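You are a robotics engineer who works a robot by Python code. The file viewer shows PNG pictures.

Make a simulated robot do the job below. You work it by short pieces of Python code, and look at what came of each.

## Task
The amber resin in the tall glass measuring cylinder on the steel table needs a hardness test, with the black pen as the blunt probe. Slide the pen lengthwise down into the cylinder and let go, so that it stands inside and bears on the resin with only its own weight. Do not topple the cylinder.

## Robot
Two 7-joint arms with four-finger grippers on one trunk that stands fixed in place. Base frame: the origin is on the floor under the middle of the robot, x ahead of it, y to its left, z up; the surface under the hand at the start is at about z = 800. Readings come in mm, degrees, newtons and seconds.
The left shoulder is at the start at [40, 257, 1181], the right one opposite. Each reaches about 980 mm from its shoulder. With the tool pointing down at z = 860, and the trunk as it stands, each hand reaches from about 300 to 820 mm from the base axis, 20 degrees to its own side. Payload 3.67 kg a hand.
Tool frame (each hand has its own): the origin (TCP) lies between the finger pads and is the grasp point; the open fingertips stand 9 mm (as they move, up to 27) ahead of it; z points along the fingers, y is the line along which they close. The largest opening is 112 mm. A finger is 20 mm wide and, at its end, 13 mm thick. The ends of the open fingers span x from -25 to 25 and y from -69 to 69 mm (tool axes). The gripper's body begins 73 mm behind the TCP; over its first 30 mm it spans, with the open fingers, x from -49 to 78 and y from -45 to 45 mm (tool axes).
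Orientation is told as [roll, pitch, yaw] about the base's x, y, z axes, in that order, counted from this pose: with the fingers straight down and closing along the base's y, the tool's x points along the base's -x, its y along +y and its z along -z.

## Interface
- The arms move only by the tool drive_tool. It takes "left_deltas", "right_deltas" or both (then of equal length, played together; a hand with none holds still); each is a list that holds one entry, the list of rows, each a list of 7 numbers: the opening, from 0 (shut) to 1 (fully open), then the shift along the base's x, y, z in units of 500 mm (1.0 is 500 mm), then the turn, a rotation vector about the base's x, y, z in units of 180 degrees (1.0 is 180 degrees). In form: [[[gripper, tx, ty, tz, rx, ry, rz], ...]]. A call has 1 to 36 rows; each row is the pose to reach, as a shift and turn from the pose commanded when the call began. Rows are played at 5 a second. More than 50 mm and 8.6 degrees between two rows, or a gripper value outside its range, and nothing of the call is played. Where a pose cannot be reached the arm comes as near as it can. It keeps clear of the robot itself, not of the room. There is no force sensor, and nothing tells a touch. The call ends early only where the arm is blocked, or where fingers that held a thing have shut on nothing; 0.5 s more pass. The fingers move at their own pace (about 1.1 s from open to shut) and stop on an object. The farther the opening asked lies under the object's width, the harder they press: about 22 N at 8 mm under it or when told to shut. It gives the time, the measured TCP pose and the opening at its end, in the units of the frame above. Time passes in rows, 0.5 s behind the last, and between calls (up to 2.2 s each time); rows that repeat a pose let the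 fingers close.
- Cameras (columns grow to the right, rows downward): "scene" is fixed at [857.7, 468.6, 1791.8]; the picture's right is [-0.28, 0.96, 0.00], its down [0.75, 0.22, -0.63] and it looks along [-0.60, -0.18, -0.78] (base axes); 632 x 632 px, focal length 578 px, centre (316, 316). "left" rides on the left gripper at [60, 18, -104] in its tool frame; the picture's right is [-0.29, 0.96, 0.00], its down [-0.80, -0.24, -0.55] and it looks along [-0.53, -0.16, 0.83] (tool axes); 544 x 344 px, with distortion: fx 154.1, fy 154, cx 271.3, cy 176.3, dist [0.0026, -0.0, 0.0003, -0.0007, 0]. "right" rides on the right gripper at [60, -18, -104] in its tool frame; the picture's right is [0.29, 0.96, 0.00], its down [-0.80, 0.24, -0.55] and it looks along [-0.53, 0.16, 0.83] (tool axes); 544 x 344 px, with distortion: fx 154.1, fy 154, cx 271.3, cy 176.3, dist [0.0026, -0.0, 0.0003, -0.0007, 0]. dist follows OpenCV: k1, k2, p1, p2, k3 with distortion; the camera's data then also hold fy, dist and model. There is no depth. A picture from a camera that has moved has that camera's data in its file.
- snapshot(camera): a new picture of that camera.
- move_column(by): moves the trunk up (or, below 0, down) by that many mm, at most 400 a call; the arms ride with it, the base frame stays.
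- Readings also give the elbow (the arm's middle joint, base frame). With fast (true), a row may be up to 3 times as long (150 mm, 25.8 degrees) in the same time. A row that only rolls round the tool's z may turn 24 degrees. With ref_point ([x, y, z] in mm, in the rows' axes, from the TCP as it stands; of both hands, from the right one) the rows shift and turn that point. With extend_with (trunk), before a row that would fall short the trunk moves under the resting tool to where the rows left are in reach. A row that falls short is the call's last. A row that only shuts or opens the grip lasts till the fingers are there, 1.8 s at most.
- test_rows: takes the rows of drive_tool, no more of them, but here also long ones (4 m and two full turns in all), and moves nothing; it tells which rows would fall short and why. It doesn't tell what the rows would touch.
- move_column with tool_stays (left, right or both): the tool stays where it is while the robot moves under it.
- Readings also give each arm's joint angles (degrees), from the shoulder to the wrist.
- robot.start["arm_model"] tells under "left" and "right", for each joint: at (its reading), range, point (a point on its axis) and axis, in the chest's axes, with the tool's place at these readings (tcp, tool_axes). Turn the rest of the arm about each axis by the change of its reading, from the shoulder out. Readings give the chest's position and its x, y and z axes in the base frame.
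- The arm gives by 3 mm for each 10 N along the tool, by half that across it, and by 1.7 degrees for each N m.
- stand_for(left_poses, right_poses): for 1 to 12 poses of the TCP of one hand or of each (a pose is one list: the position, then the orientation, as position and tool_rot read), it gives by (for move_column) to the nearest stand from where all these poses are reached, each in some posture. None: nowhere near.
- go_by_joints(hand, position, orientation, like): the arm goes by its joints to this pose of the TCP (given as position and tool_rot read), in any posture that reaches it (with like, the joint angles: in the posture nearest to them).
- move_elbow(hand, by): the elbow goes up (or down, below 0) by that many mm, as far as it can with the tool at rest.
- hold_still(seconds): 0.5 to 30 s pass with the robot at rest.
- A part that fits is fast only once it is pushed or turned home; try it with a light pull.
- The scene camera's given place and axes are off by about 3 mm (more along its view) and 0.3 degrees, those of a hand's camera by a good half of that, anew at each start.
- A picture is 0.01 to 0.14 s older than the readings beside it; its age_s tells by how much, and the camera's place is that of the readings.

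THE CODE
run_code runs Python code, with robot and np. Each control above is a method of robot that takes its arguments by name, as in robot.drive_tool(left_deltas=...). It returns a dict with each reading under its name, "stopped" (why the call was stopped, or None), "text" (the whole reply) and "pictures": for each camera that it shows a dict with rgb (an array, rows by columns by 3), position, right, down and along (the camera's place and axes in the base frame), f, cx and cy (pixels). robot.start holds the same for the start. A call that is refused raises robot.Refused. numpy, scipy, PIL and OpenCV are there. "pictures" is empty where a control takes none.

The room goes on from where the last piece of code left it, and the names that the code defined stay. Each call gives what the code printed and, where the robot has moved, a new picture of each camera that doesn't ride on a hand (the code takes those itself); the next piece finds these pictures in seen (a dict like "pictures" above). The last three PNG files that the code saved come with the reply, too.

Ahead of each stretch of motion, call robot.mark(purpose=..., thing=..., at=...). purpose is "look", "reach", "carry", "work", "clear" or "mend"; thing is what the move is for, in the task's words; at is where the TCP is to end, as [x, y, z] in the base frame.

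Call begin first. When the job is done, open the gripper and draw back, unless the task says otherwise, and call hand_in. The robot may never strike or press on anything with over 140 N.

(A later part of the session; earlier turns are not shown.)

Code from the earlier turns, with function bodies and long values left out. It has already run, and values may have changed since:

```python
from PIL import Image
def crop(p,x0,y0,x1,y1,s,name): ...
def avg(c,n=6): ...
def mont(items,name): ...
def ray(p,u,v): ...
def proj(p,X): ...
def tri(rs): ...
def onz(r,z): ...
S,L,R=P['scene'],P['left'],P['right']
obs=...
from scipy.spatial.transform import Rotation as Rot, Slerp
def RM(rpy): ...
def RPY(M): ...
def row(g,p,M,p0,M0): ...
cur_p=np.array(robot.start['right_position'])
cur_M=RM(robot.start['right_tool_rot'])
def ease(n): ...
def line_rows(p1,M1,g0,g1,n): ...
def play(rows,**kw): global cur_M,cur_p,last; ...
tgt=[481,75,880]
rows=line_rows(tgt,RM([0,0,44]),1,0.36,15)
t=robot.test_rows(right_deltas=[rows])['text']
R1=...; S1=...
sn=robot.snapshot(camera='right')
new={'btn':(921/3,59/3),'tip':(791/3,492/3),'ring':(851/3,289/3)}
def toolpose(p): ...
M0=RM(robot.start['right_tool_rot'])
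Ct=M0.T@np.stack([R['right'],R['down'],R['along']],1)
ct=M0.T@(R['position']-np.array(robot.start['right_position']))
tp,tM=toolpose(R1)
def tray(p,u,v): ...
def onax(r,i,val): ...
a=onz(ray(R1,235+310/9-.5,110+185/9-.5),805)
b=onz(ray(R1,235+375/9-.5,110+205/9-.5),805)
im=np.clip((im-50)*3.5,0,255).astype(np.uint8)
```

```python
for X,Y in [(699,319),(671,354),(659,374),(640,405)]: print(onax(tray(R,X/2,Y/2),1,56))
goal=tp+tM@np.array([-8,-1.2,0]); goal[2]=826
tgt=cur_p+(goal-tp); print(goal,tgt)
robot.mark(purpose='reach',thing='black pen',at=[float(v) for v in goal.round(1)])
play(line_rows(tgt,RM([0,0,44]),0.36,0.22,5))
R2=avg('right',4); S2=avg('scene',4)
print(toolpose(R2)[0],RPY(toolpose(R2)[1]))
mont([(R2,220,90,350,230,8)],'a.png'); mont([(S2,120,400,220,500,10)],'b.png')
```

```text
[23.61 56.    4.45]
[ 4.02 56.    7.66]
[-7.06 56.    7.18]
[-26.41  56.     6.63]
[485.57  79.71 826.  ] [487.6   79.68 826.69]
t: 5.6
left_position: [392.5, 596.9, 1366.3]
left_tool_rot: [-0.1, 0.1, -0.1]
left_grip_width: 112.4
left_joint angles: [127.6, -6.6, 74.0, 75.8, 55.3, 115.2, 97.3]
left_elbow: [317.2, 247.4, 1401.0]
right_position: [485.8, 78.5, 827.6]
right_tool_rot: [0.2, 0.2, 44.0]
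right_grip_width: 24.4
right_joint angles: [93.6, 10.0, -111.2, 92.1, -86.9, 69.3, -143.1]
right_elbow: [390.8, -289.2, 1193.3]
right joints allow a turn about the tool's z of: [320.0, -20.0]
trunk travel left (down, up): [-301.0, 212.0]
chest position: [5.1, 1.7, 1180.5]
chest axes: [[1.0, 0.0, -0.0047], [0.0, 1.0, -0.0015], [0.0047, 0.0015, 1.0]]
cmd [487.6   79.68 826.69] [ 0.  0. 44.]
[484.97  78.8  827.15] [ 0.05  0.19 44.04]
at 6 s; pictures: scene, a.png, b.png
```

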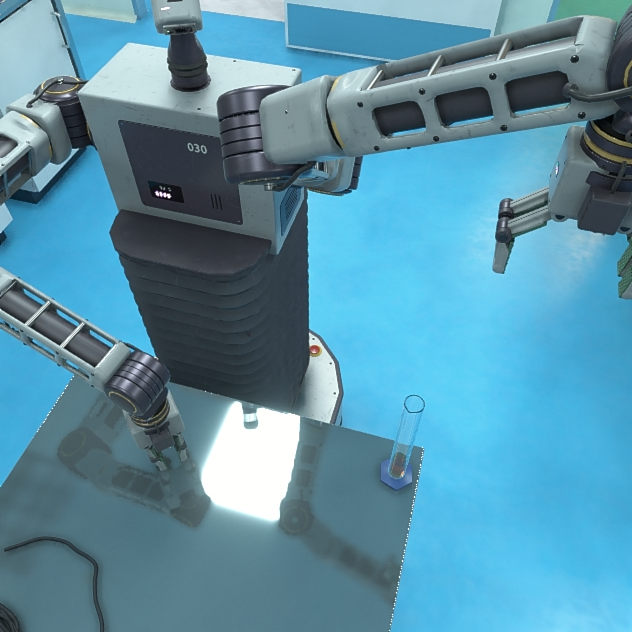

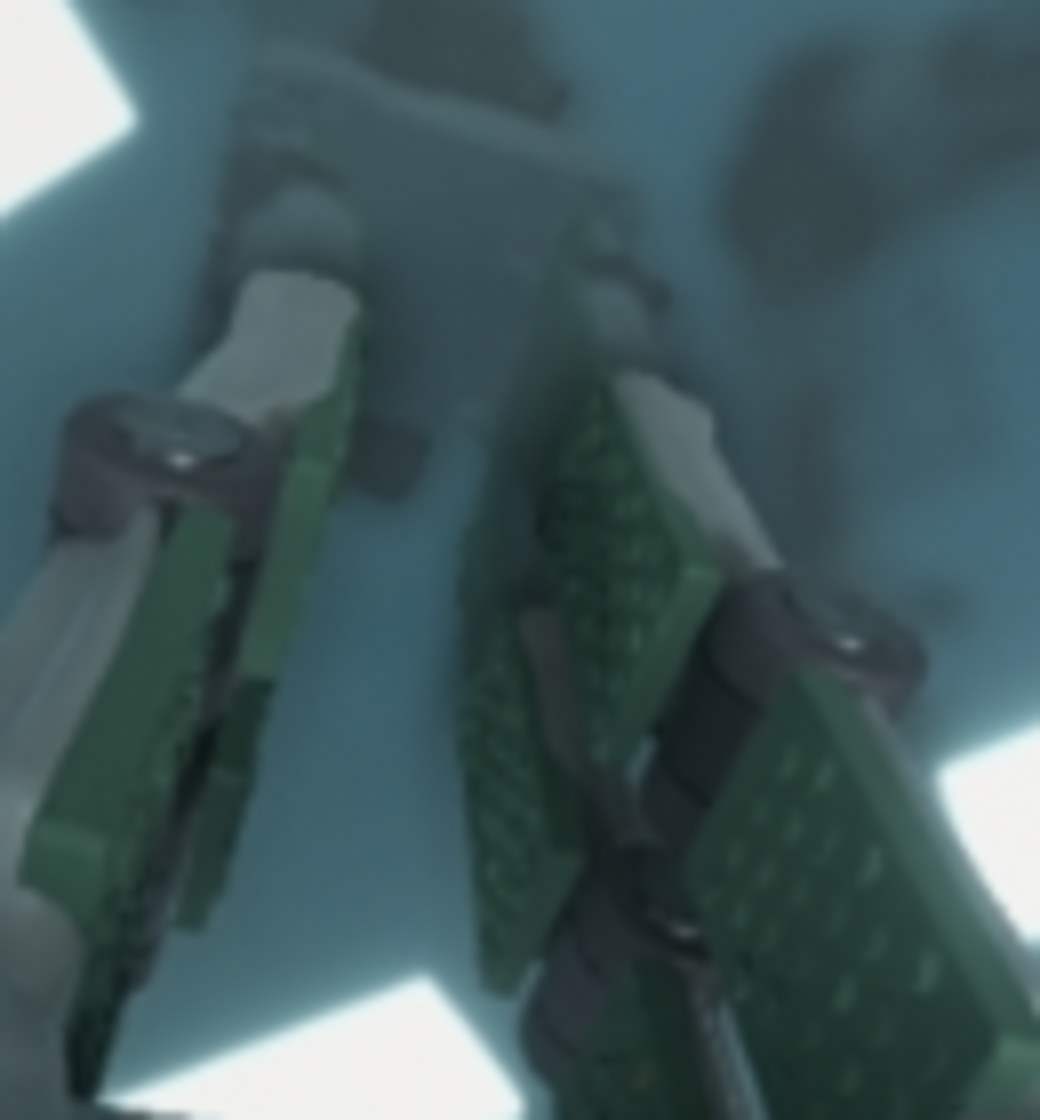

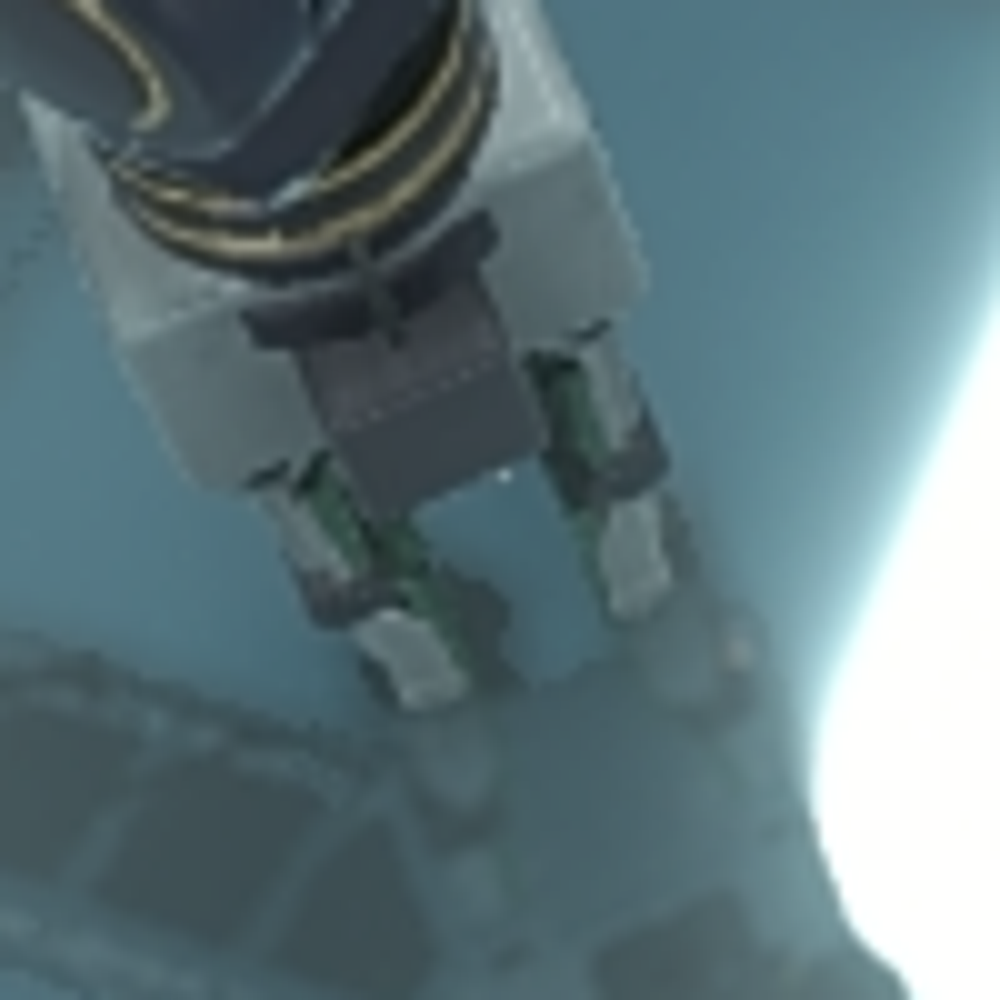

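```python
R2=avg('right',4); S2=avg('scene',4); L2=avg('left',4)
crop(R2,0,0,544,344,3,'r.png'); crop(L2,0,0,544,344,3,'l.png'); crop(S2,0,0,632,632,2,'s.png')
```

```text
at 6 s; pictures: r.png, l.png, s.png
```

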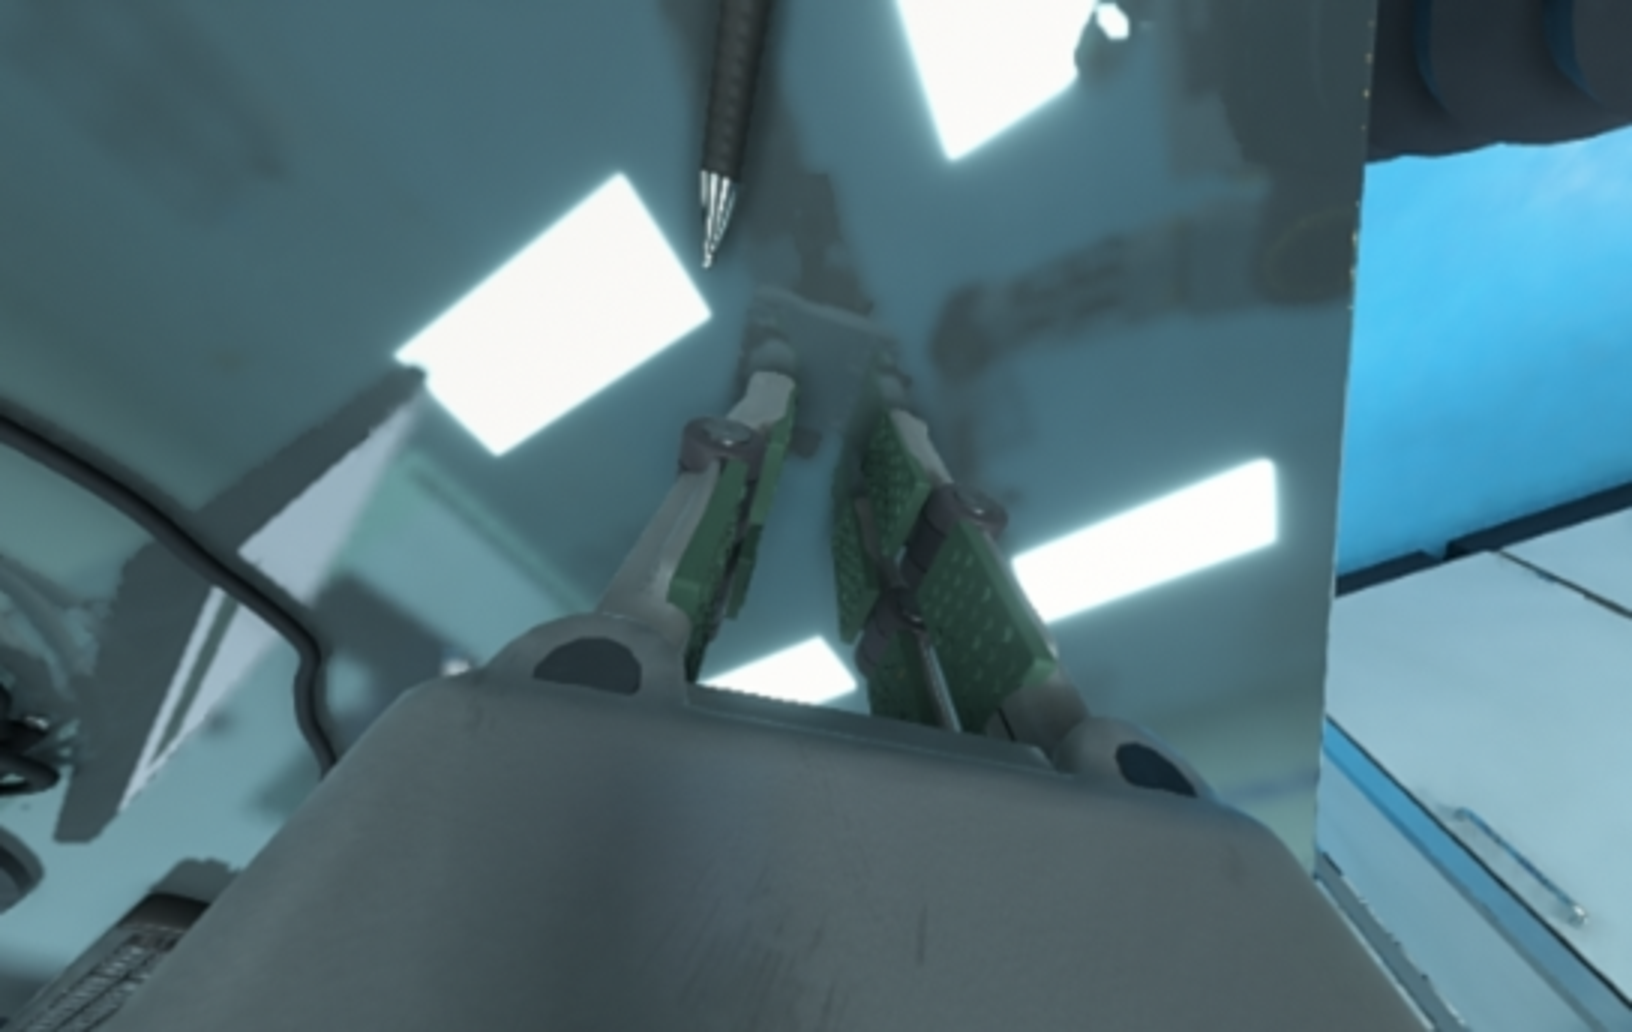

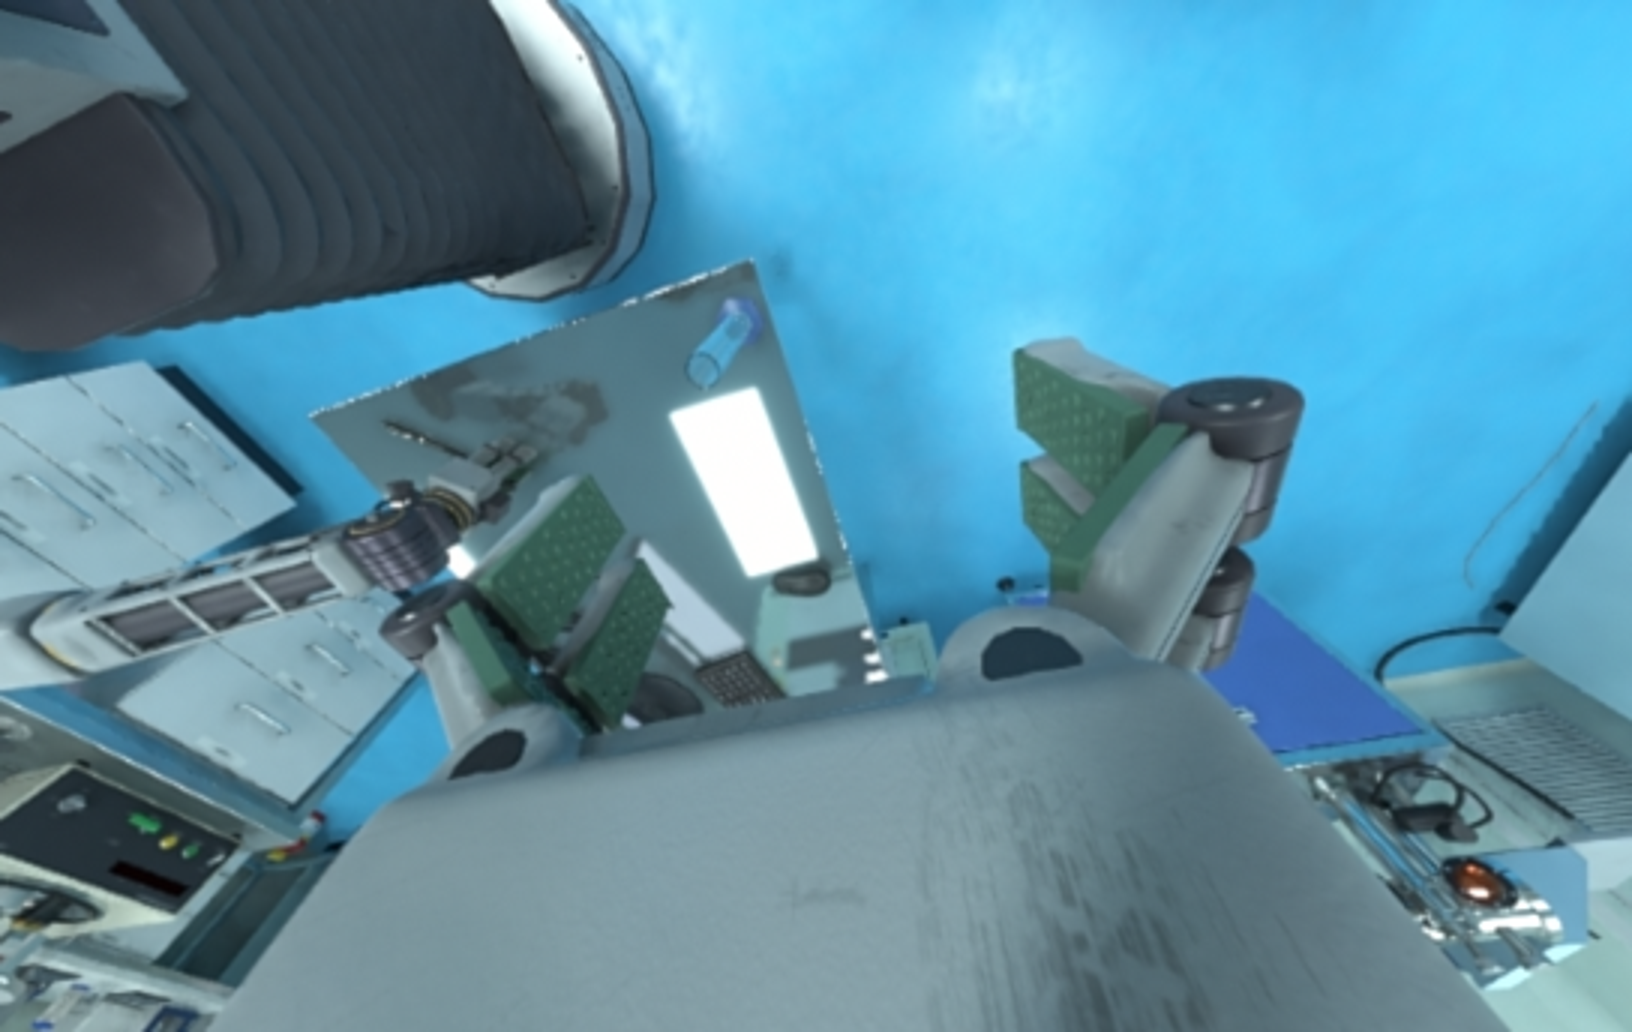

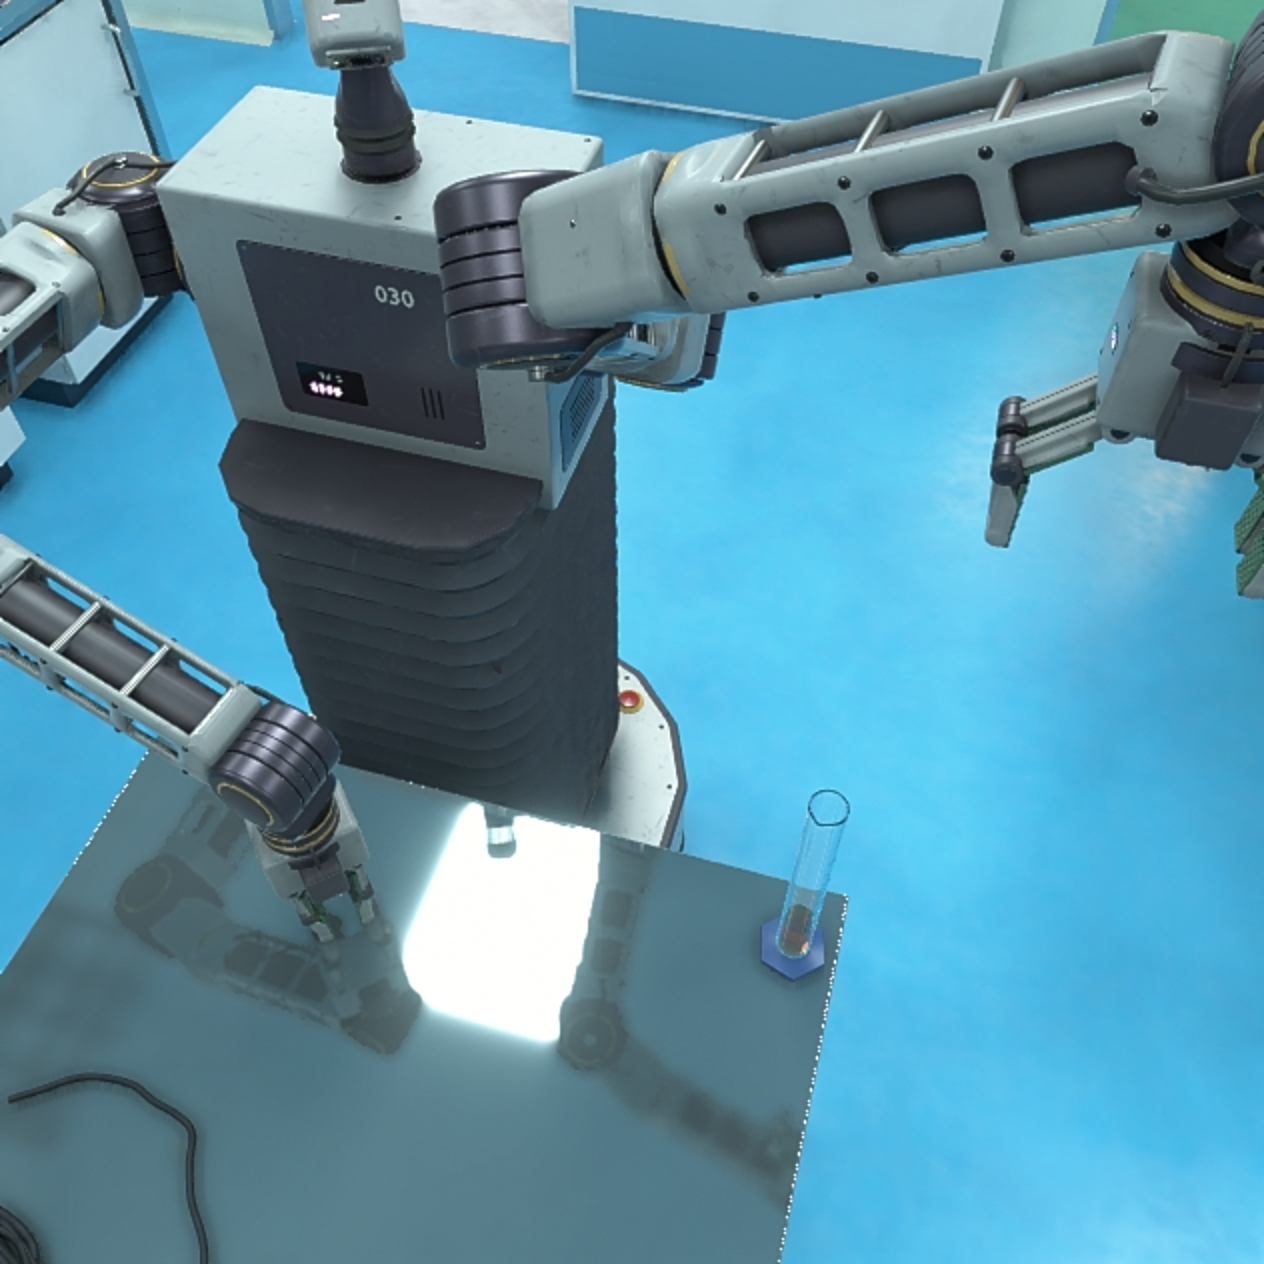

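```python
R2b=avg('right',4)
print(np.abs(R2b['rgb'][:100,220:270].astype(int)-R2['rgb'][:100,220:270]).max())
mont([(R2b,220,0,270,100,10),(L2,120,130,165,165,14)],'a.png')
tip=onz(ray(R2,706/3-.5,269/3-.5),804.5); cone=onz(ray(R2,719/3-.5,176/3-.5),804.5); mid=onz(ray(R2,745/3-.5,0-.5),804.5)
print(tip,cone,mid,np.degrees(np.arctan2(*(tip-mid)[[1,0]])))
b=onz(ray(L2,386/3-.5,423/3-.5),804.5); t=onz(ray(L2,467/3-.5,459/3-.5),804.5); print(b,t,np.degrees(np.arctan2(*(t-b)[[1,0]])))
for X,Y in [(600,368),(540,520),(505,605),(458,745)]:
    print(onax(tray(R2,220+X/8,90+Y/8),1,12.2))
im=R2['rgb'][100:200,240:320].astype(float); im=np.clip((im-35)*3,0,255).astype(np.uint8)
Image.fromarray(im).resize((80*11,100*11),Image.BICUBIC).save('b.png')
```

```text
15
[482.5  19.2 804.5] [469.4   6.2 804.5] [449.7 -12.7 804.5] 44.203046739375324
[385.7 -71.  804.5] [469.5   4.  804.5] 41.82816315289544
[23.94 12.2  22.09]
[ 5.62 12.2  22.24]
[-6.28 12.2  23.  ]
[-24.78  12.2   19.22]
at 6 s; pictures: a.png, b.png
```

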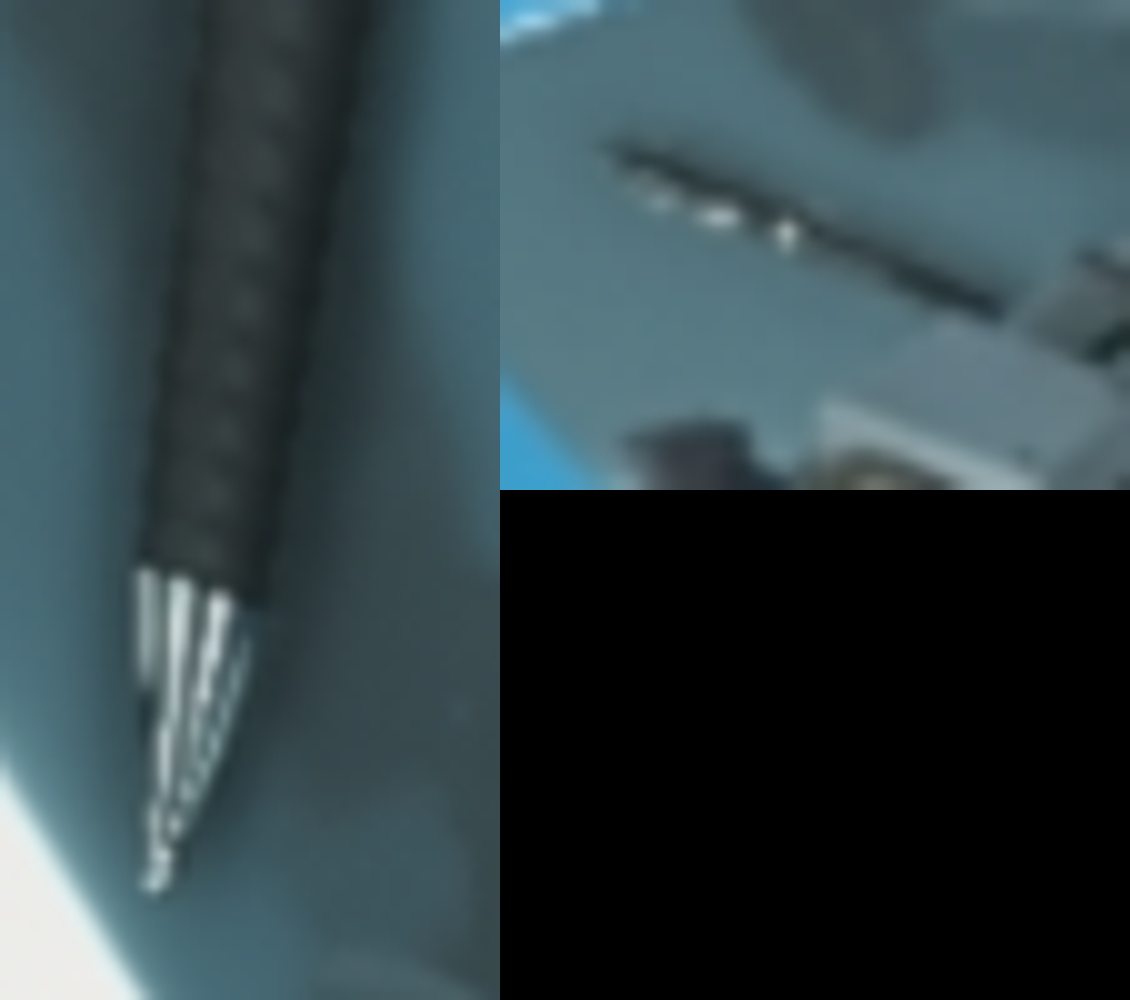

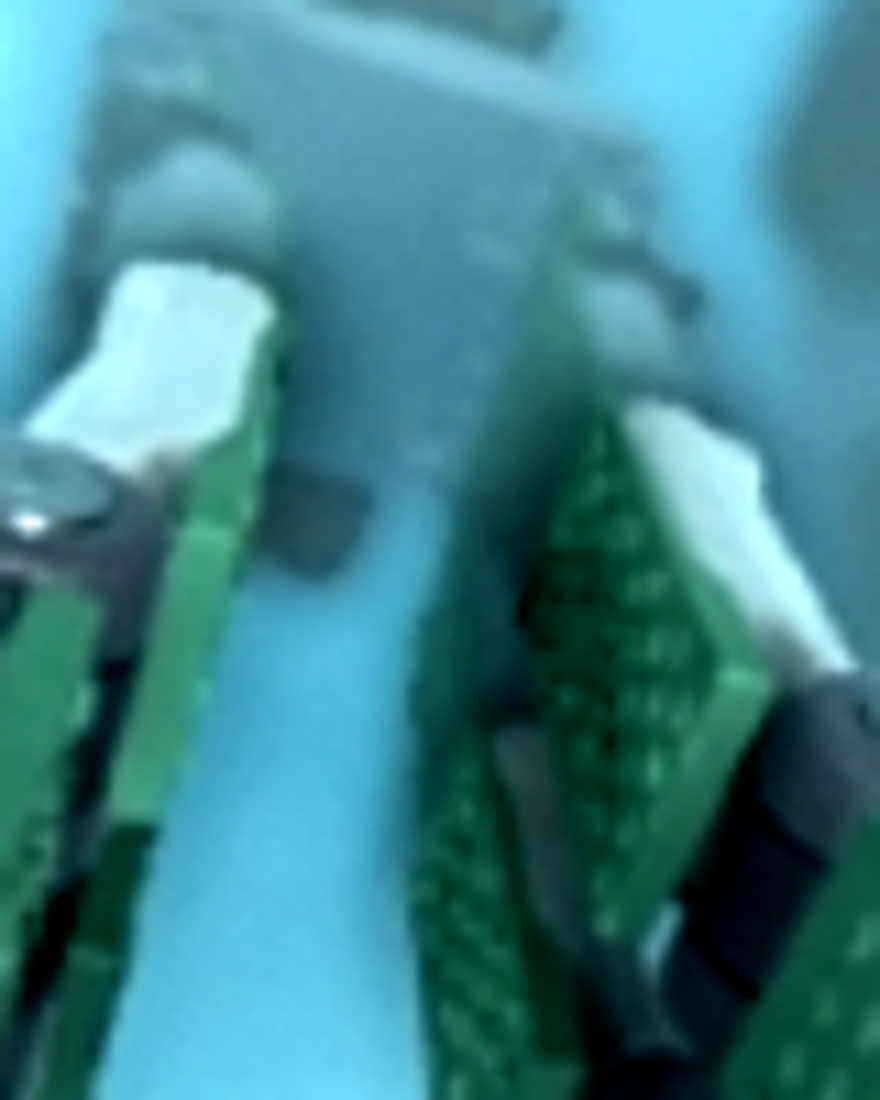

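```python
tp,tM=toolpose(R2b)
tip=onz(ray(R2b,220+15.3-.5,89.5-.5),804.5); mid=onz(ray(R2b,220+28.2-.5,2-.5),804.5); ax=(tip-mid)/np.linalg.norm(tip-mid)
print(tip,mid,np.degrees(np.arctan2(ax[1],ax[0])))
goal=tip-30*ax; goal[2]=825.0
d=goal-tp; print(goal,d)
prof=[(0.02,12,.25),(0.2,26,.3),(0.55,32,.3),(0.88,28,.3),(1,18,.3),(1,7,.3),(1,0,.3)]
rows=[row(g,cur_p+d*s+[0,0,h],cur_M,cur_p,cur_M) for s,h,g in prof]
e=cur_p+d
way=[(0,e+[0,0,90],RM([0,0,44])),(0,[470,230,1100],RM([0,-45,64])),(0,[407,465,1190],RM([0,-90,85])),(0,[407,465,1083],RM([0,-90,85]))]
print(robot.test_rows(right_deltas=[rows+[row(g,p,M,cur_p,cur_M) for g,p,M in way]])['text'])
t=robot.test_rows(right_deltas=[rows])['text']; print(t)
if 'every row' in t:
    robot.mark(purpose='mend',thing='black pen',at=[float(v) for v in goal.round(1)])
    play(rows)
    R3=avg('right',4); print(toolpose(R3)[0],RPY(toolpose(R3)[1]))
    mont([(R3,200,0,380,240,5)],'a.png')
```

```text
[482.5  19.1 804.5] [450.2 -12.1 804.5] 44.00757394692626
[460.92  -1.74 825.  ] [-24.05 -80.55  -2.15]
every row is in reach
every row is in reach
t: 7.3
left_position: [392.3, 595.3, 1366.3]
left_tool_rot: [0.0, 0.1, -0.1]
left_grip_width: 112.4
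left_joint angles: [127.6, -6.5, 74.1, 75.7, 55.3, 115.1, 97.3]
left_elbow: [315.5, 247.4, 1405.7]
right_position: [461.0, -3.4, 827.4]
right_tool_rot: [0.0, 0.0, 44.0]
right_grip_width: 33.4
right_joint angles: [95.7, 23.0, -113.7, 106.2, -91.1, 67.9, -141.7]
right_elbow: [374.3, -368.6, 1202.7]
right joints allow a turn about the tool's z of: [310.0, -30.0]
trunk travel left (down, up): [-301.0, 212.0]
chest position: [4.4, 0.4, 1180.9]
chest axes: [[1.0, -0.0002, -0.0039], [0.0002, 1.0, -0.0008], [0.0039, 0.0007, 1.0]]
cmd [463.55  -0.87 824.53] [ 0.  0. 44.]
[461.05  -3.22 826.81] [-0.14 -0.12 43.91]
at 7 s; pictures: scene, a.png
```

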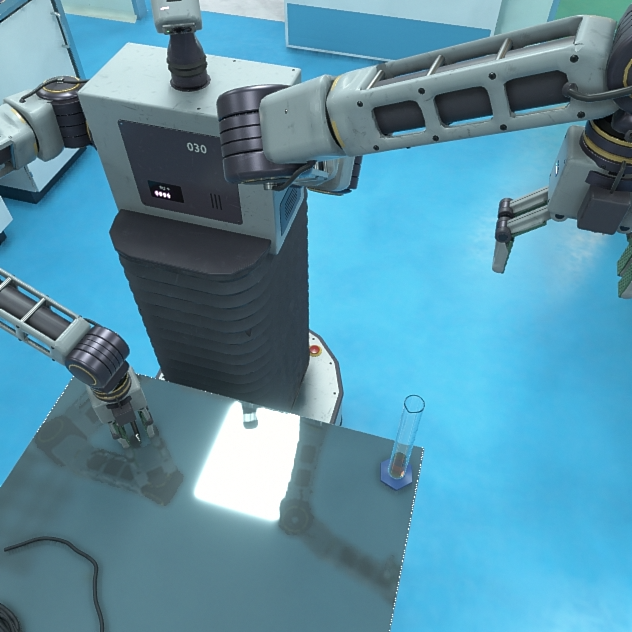

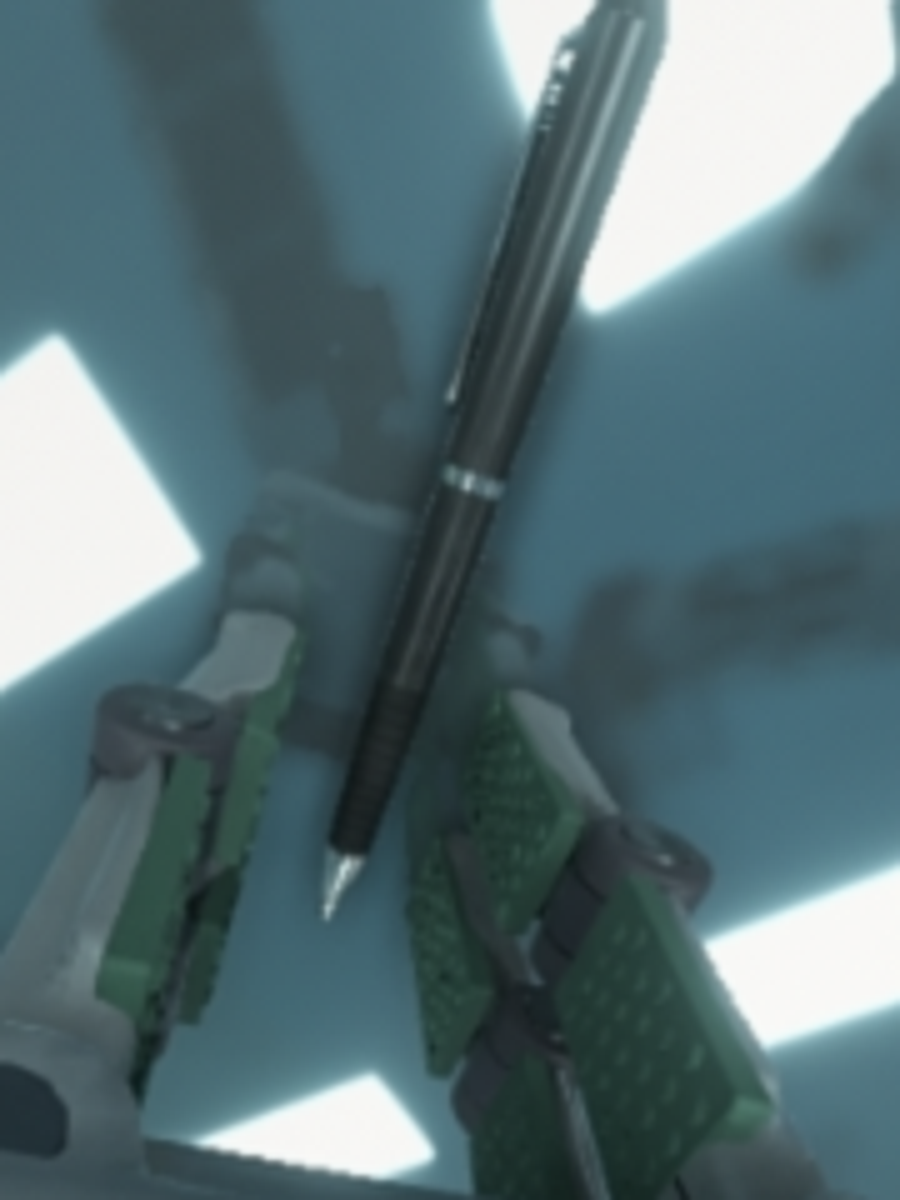

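```python
R3=avg('right',4); tp,tM=toolpose(R3); print(tp)
X,e=tri([ray(R2b,220+15.3-.5,89.5-.5),ray(R3,200+326/5-.5,921/5-.5)]); print(X,e,tM.T@(X-tp))
X,e=tri([ray(R2b,220+20-.5,58.5-.5),ray(R3,200+347/5-.5,852/5-.5)]); print(X,e,tM.T@(X-tp))
for X,Y in [(500,692),(462,790),(443,835),(408,915)]:
    print(onax(tray(R3,200+X/5,Y/5),1,16.7))
im=R3['rgb'][100:200,235:325].astype(float); im=np.clip((im-35)*2.5,0,255).astype(np.uint8)
Image.fromarray(im).resize((90*11,100*11),Image.BICUBIC).save('b.png')
```

```text
[461.05  -3.22 826.81]
[482.2  19.1 805.9] [0.0, 0.0] [-30.68   1.46  20.97]
[469.4   6.5 807.3] [0.6, 0.6] [-12.72   1.26  19.53]
[23.54 16.7  21.02]
[ 5.3  16.7  19.45]
[-4.45 16.7  19.6 ]
[-24.4   16.7   20.71]
at 7 s; pictures: b.png
```

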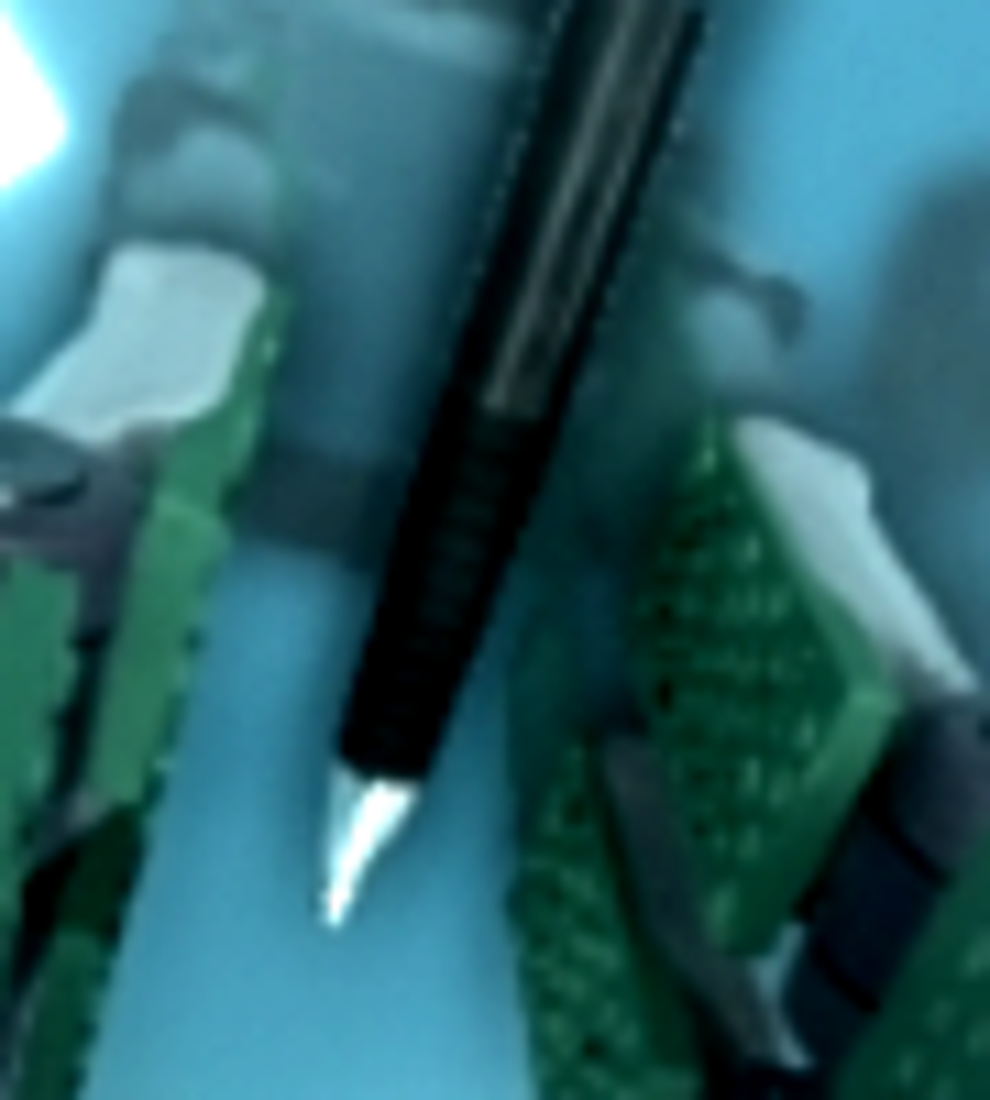

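```python
d=tM@np.array([0,1.3,0]); d[2]=-2.5
robot.mark(purpose='reach',thing='black pen',at=[float(v) for v in (tp+d).round(1)])
play([row(0.2,cur_p+d,cur_M,cur_p,cur_M),row(0,cur_p+d,cur_M,cur_p,cur_M)])
R4=avg('right',4); print(toolpose(R4)[0],RPY(toolpose(R4)[1]))
mont([(R4,200,0,380,240,5)],'a.png')
```

```text
t: 8.2
left_position: [392.4, 597.6, 1365.3]
left_tool_rot: [-0.1, 0.1, -0.1]
left_grip_width: 112.4
left_joint angles: [127.6, -6.5, 74.1, 75.6, 55.4, 115.2, 97.4]
left_elbow: [312.9, 252.1, 1403.4]
right_position: [460.3, -1.2, 827.2]
right_tool_rot: [0.1, 0.1, 44.2]
right_grip_width: 10.0
right_joint angles: [95.6, 22.7, -113.7, 106.0, -91.0, 67.9, -141.6]
right_elbow: [375.7, -364.7, 1199.9]
right joints allow a turn about the tool's z of: [310.0, -30.0]
trunk travel left (down, up): [-301.0, 212.0]
chest position: [4.3, 0.9, 1180.8]
chest axes: [[1.0, 0.0001, -0.0039], [-0.0001, 1.0, -0.0012], [0.0039, 0.0012, 1.0]]
cmd [462.64   0.07 822.03] [ 0.  0. 44.]
[460.16  -0.83 826.62] [-0.1  -0.03 44.03]
at 8 s; pictures: scene, a.png
```

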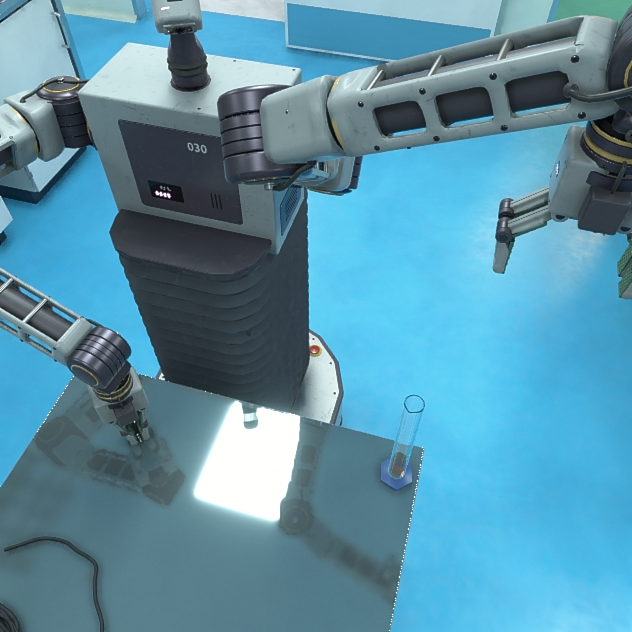

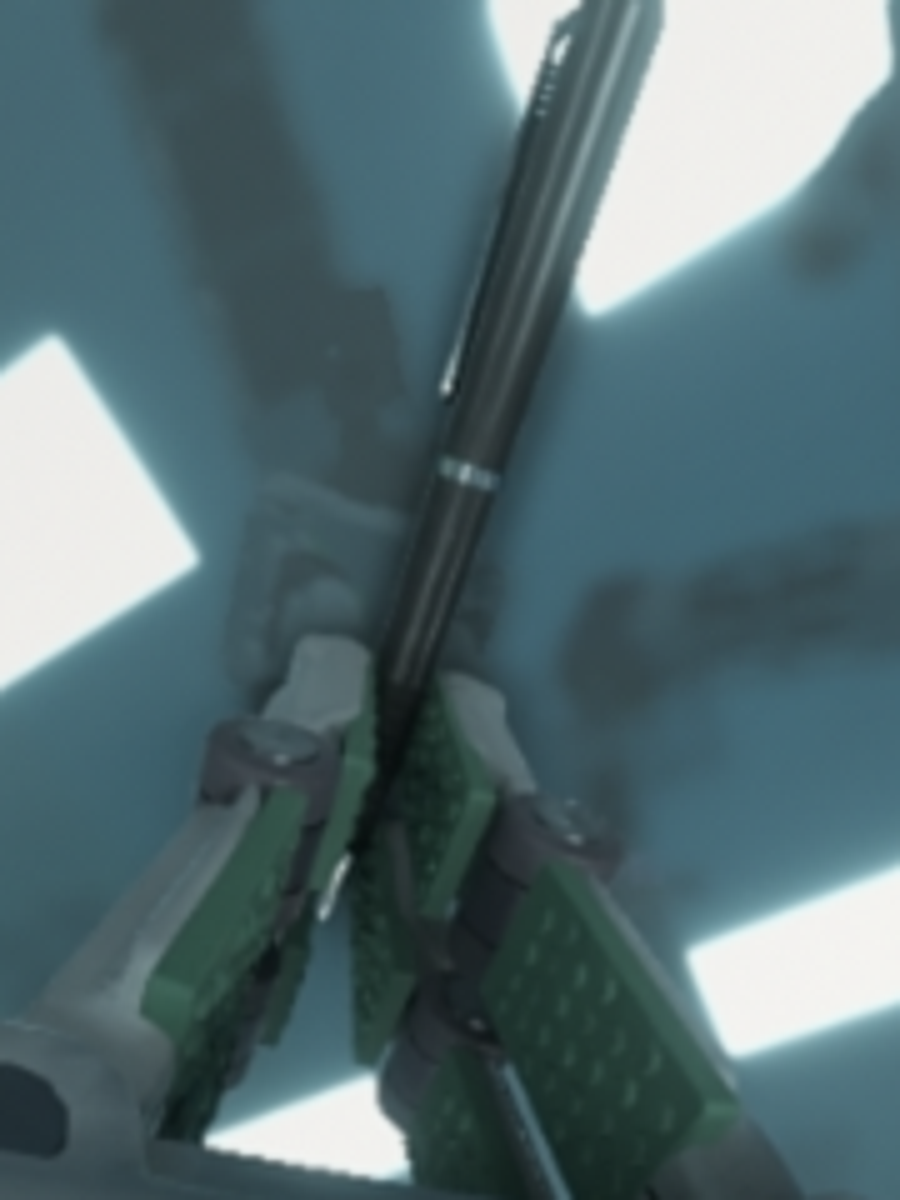

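```python
tgt=cur_p+[0,8,75]
robot.mark(purpose='carry',thing='black pen',at=[float(v) for v in tgt.round(1)])
play([row(0,cur_p+np.array(d),cur_M,cur_p,cur_M) for d in ([0,0,5],[0,0,14],[0,0,32],[0,3,55],[0,8,75])])
R5=avg('right',4); S5=avg('scene',4); L5=avg('left',4); print(toolpose(R5)[0],RPY(toolpose(R5)[1]))
mont([(R5,200,0,380,240,4),(L5,110,125,180,185,10)],'a.png')
```

```text
t: 9.7
left_position: [392.8, 597.4, 1365.2]
left_tool_rot: [-0.1, 0.1, -0.1]
left_grip_width: 112.4
left_joint angles: [127.6, -6.5, 74.1, 75.6, 55.3, 115.2, 97.4]
left_elbow: [312.4, 248.4, 1403.5]
right_position: [461.6, 4.8, 897.2]
right_tool_rot: [0.0, 0.2, 44.2]
right_grip_width: 10.0
right_joint angles: [101.3, 23.7, -109.4, 108.0, -84.7, 72.9, -142.2]
right_elbow: [371.7, -370.2, 1234.5]
right joints allow a turn about the tool's z of: [320.0, -30.0]
trunk travel left (down, up): [-301.0, 212.0]
chest position: [5.8, 0.7, 1178.5]
chest axes: [[1.0, 0.0, -0.0045], [0.0, 1.0, -0.0012], [0.0045, 0.0012, 1.0]]
cmd [462.64   8.07 897.03] [ 0.  0. 44.]
[460.     5.2  896.15] [-0.26 -0.   43.97]
at 10 s; pictures: scene, a.png
```

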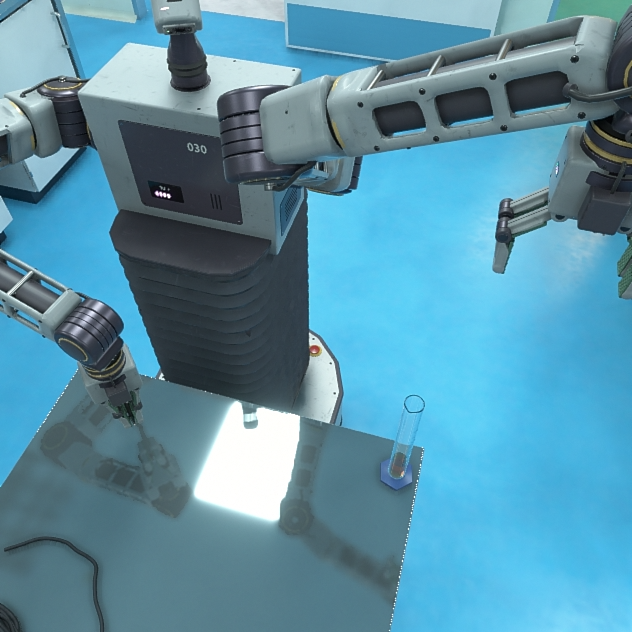

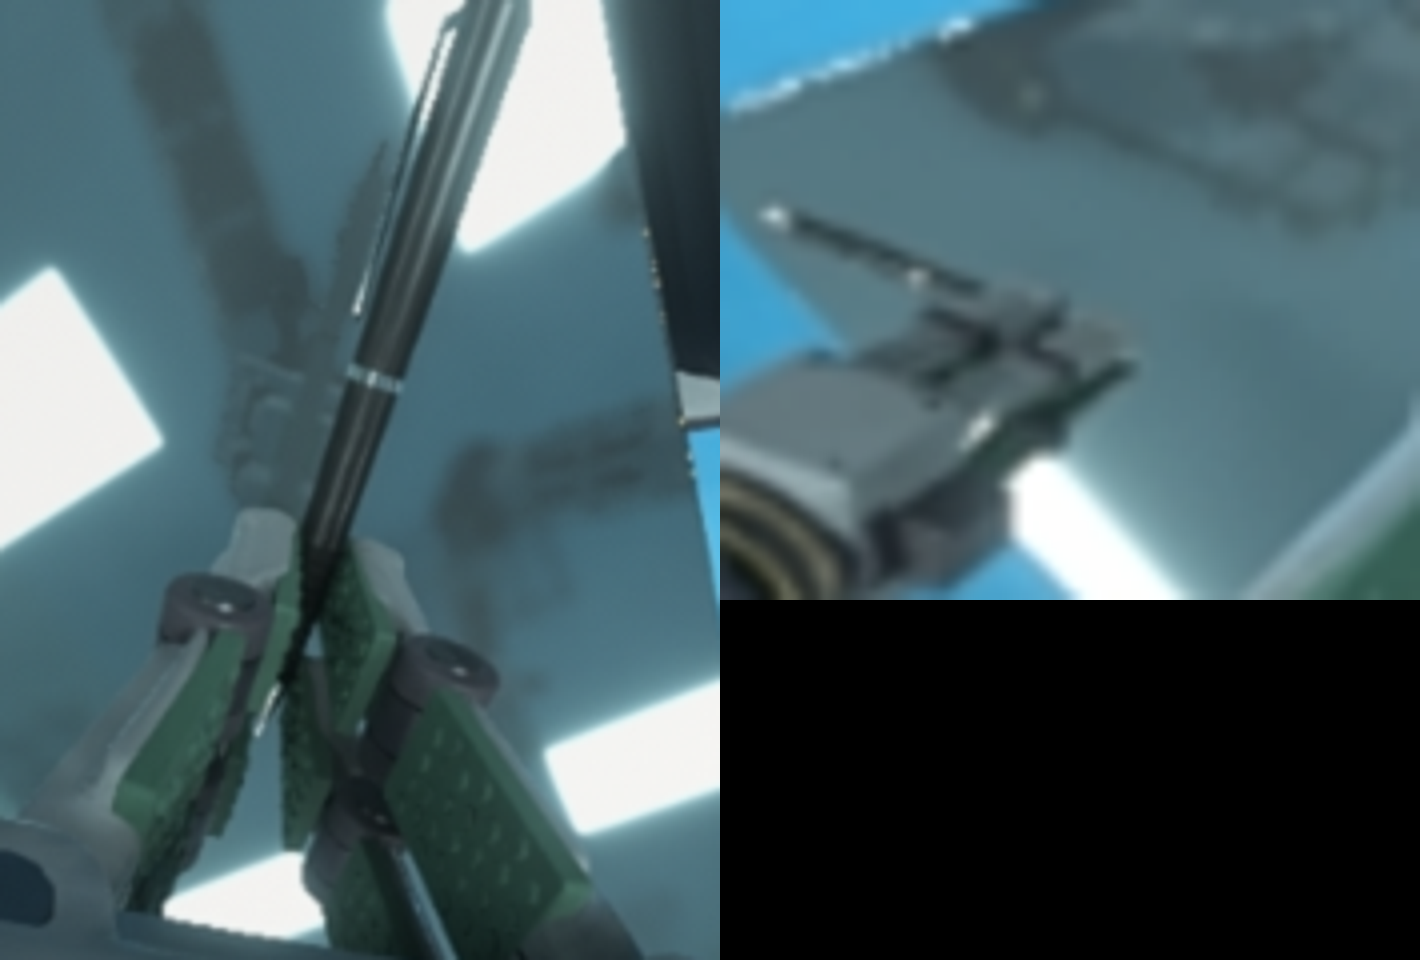

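```python
Mf=RM([0,-90,85]); rim=np.array([406.8,487.4,1052.])
end=rim-21.5*Mf[:,2]+[0,0,113+27]
B=[cur_p.copy(),np.array([465,50,1090.]),np.array([440,270,1220.]),end]
u=np.linspace(0,1,400)[:,None]; C=(1-u)**3*B[0]+3*(1-u)**2*u*B[1]+3*(1-u)*u**2*B[2]+u**3*B[3]
sL=np.r_[0,np.cumsum(np.linalg.norm(np.diff(C,axis=0),axis=1))]; sl=Slerp([0,1],Rot.from_matrix([cur_M,Mf]))
rows=[]
for s in ease(22):
    p=np.array([np.interp(s*sL[-1],sL,C[:,i]) for i in range(3)]); M=sl(min(1,s)).as_matrix()
    rows.append(row(0,p,M,cur_p,cur_M)); print(p.round(),(p+M@[113,0,21.5]).round())
t=robot.test_rows(right_deltas=[rows+[row(0,end-[0,0,110],Mf,cur_p,cur_M)]])['text']; print(t)
if 'every row' in t:
    robot.mark(purpose='carry',thing='black pen',at=[float(v) for v in end.round(1)])
    play(rows)
    R6=avg('right',4); S6=avg('scene',4); L6=avg('left',4); print(toolpose(R6)[0],RPY(toolpose(R6)[1]))
    crop(R6,0,0,544,344,2,'r.png')
    mont([(S6,370,320,460,440,8),(L6,190,90,270,170,10)],'a.png')
```

```text
[463.  12. 912.] [383. -67. 886.]
[463.  17. 929.] [385. -62. 898.]
[463.  24. 949.] [387. -55. 912.]
[462.  34. 971.] [390. -44. 927.]
[461.  46. 994.] [392. -30. 943.]
[ 460.   62. 1018.] [395. -13. 960.]
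[ 459.   81. 1042.] [397.   9. 977.]
[ 456.  102. 1066.] [400.  34. 993.]
[ 454.  127. 1089.] [ 402.   63. 1008.]
[ 451.  154. 1110.] [ 405.   95. 1022.]
[ 447.  183. 1129.] [ 407.  130. 1035.]
[ 444.  213. 1146.] [ 408.  167. 1047.]
[ 440.  244. 1161.] [ 410.  206. 1056.]
[ 435.  275. 1173.] [ 411.  245. 1064.]
[ 431.  306. 1182.] [ 411.  283. 1071.]
[ 426.  335. 1189.] [ 411.  321. 1075.]
[ 422.  363. 1193.] [ 411.  356. 1079.]
[ 418.  389. 1195.] [ 410.  389. 1080.]
[ 414.  413. 1196.] [ 410.  419. 1081.]
[ 411.  433. 1195.] [ 409.  446. 1081.]
[ 408.  451. 1194.] [ 408.  468. 1080.]
[ 405.  466. 1192.] [ 407.  487. 1079.]
every row is in reach
t: 14.7
left_position: [392.8, 597.1, 1365.4]
left_tool_rot: [-0.1, 0.1, -0.1]
left_grip_width: 112.4
left_joint angles: [127.6, -6.8, 73.9, 75.7, 55.3, 115.3, 97.4]
left_elbow: [316.3, 248.4, 1401.4]
right_position: [403.4, 464.5, 1191.1]
right_tool_rot: [95.2, -89.8, -10.3]
right_grip_width: 10.0
right_joint angles: [81.3, -11.6, -81.2, 83.8, -144.3, 12.9, -136.3]
right_elbow: [373.6, -154.1, 1135.5]
right joints allow a turn about the tool's z of: [80.0, -60.0]
trunk travel left (down, up): [-301.0, 212.0]
chest position: [5.2, 2.8, 1178.7]
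chest axes: [[1.0, 0.0, -0.0044], [0.0, 1.0, -0.0024], [0.0044, 0.0024, 1.0]]
code16:13: UserWarning: Gimbal lock detected. Setting third angle to zero since it is not possible to uniquely determine all angles.
  play(rows)
cmd [ 404.93  465.98 1192.  ] [ 85. -90.   0.]
[ 403.6   465.69 1190.93] [131.64 -89.9  -46.78]
at 15 s; pictures: scene, r.png, a.png
```

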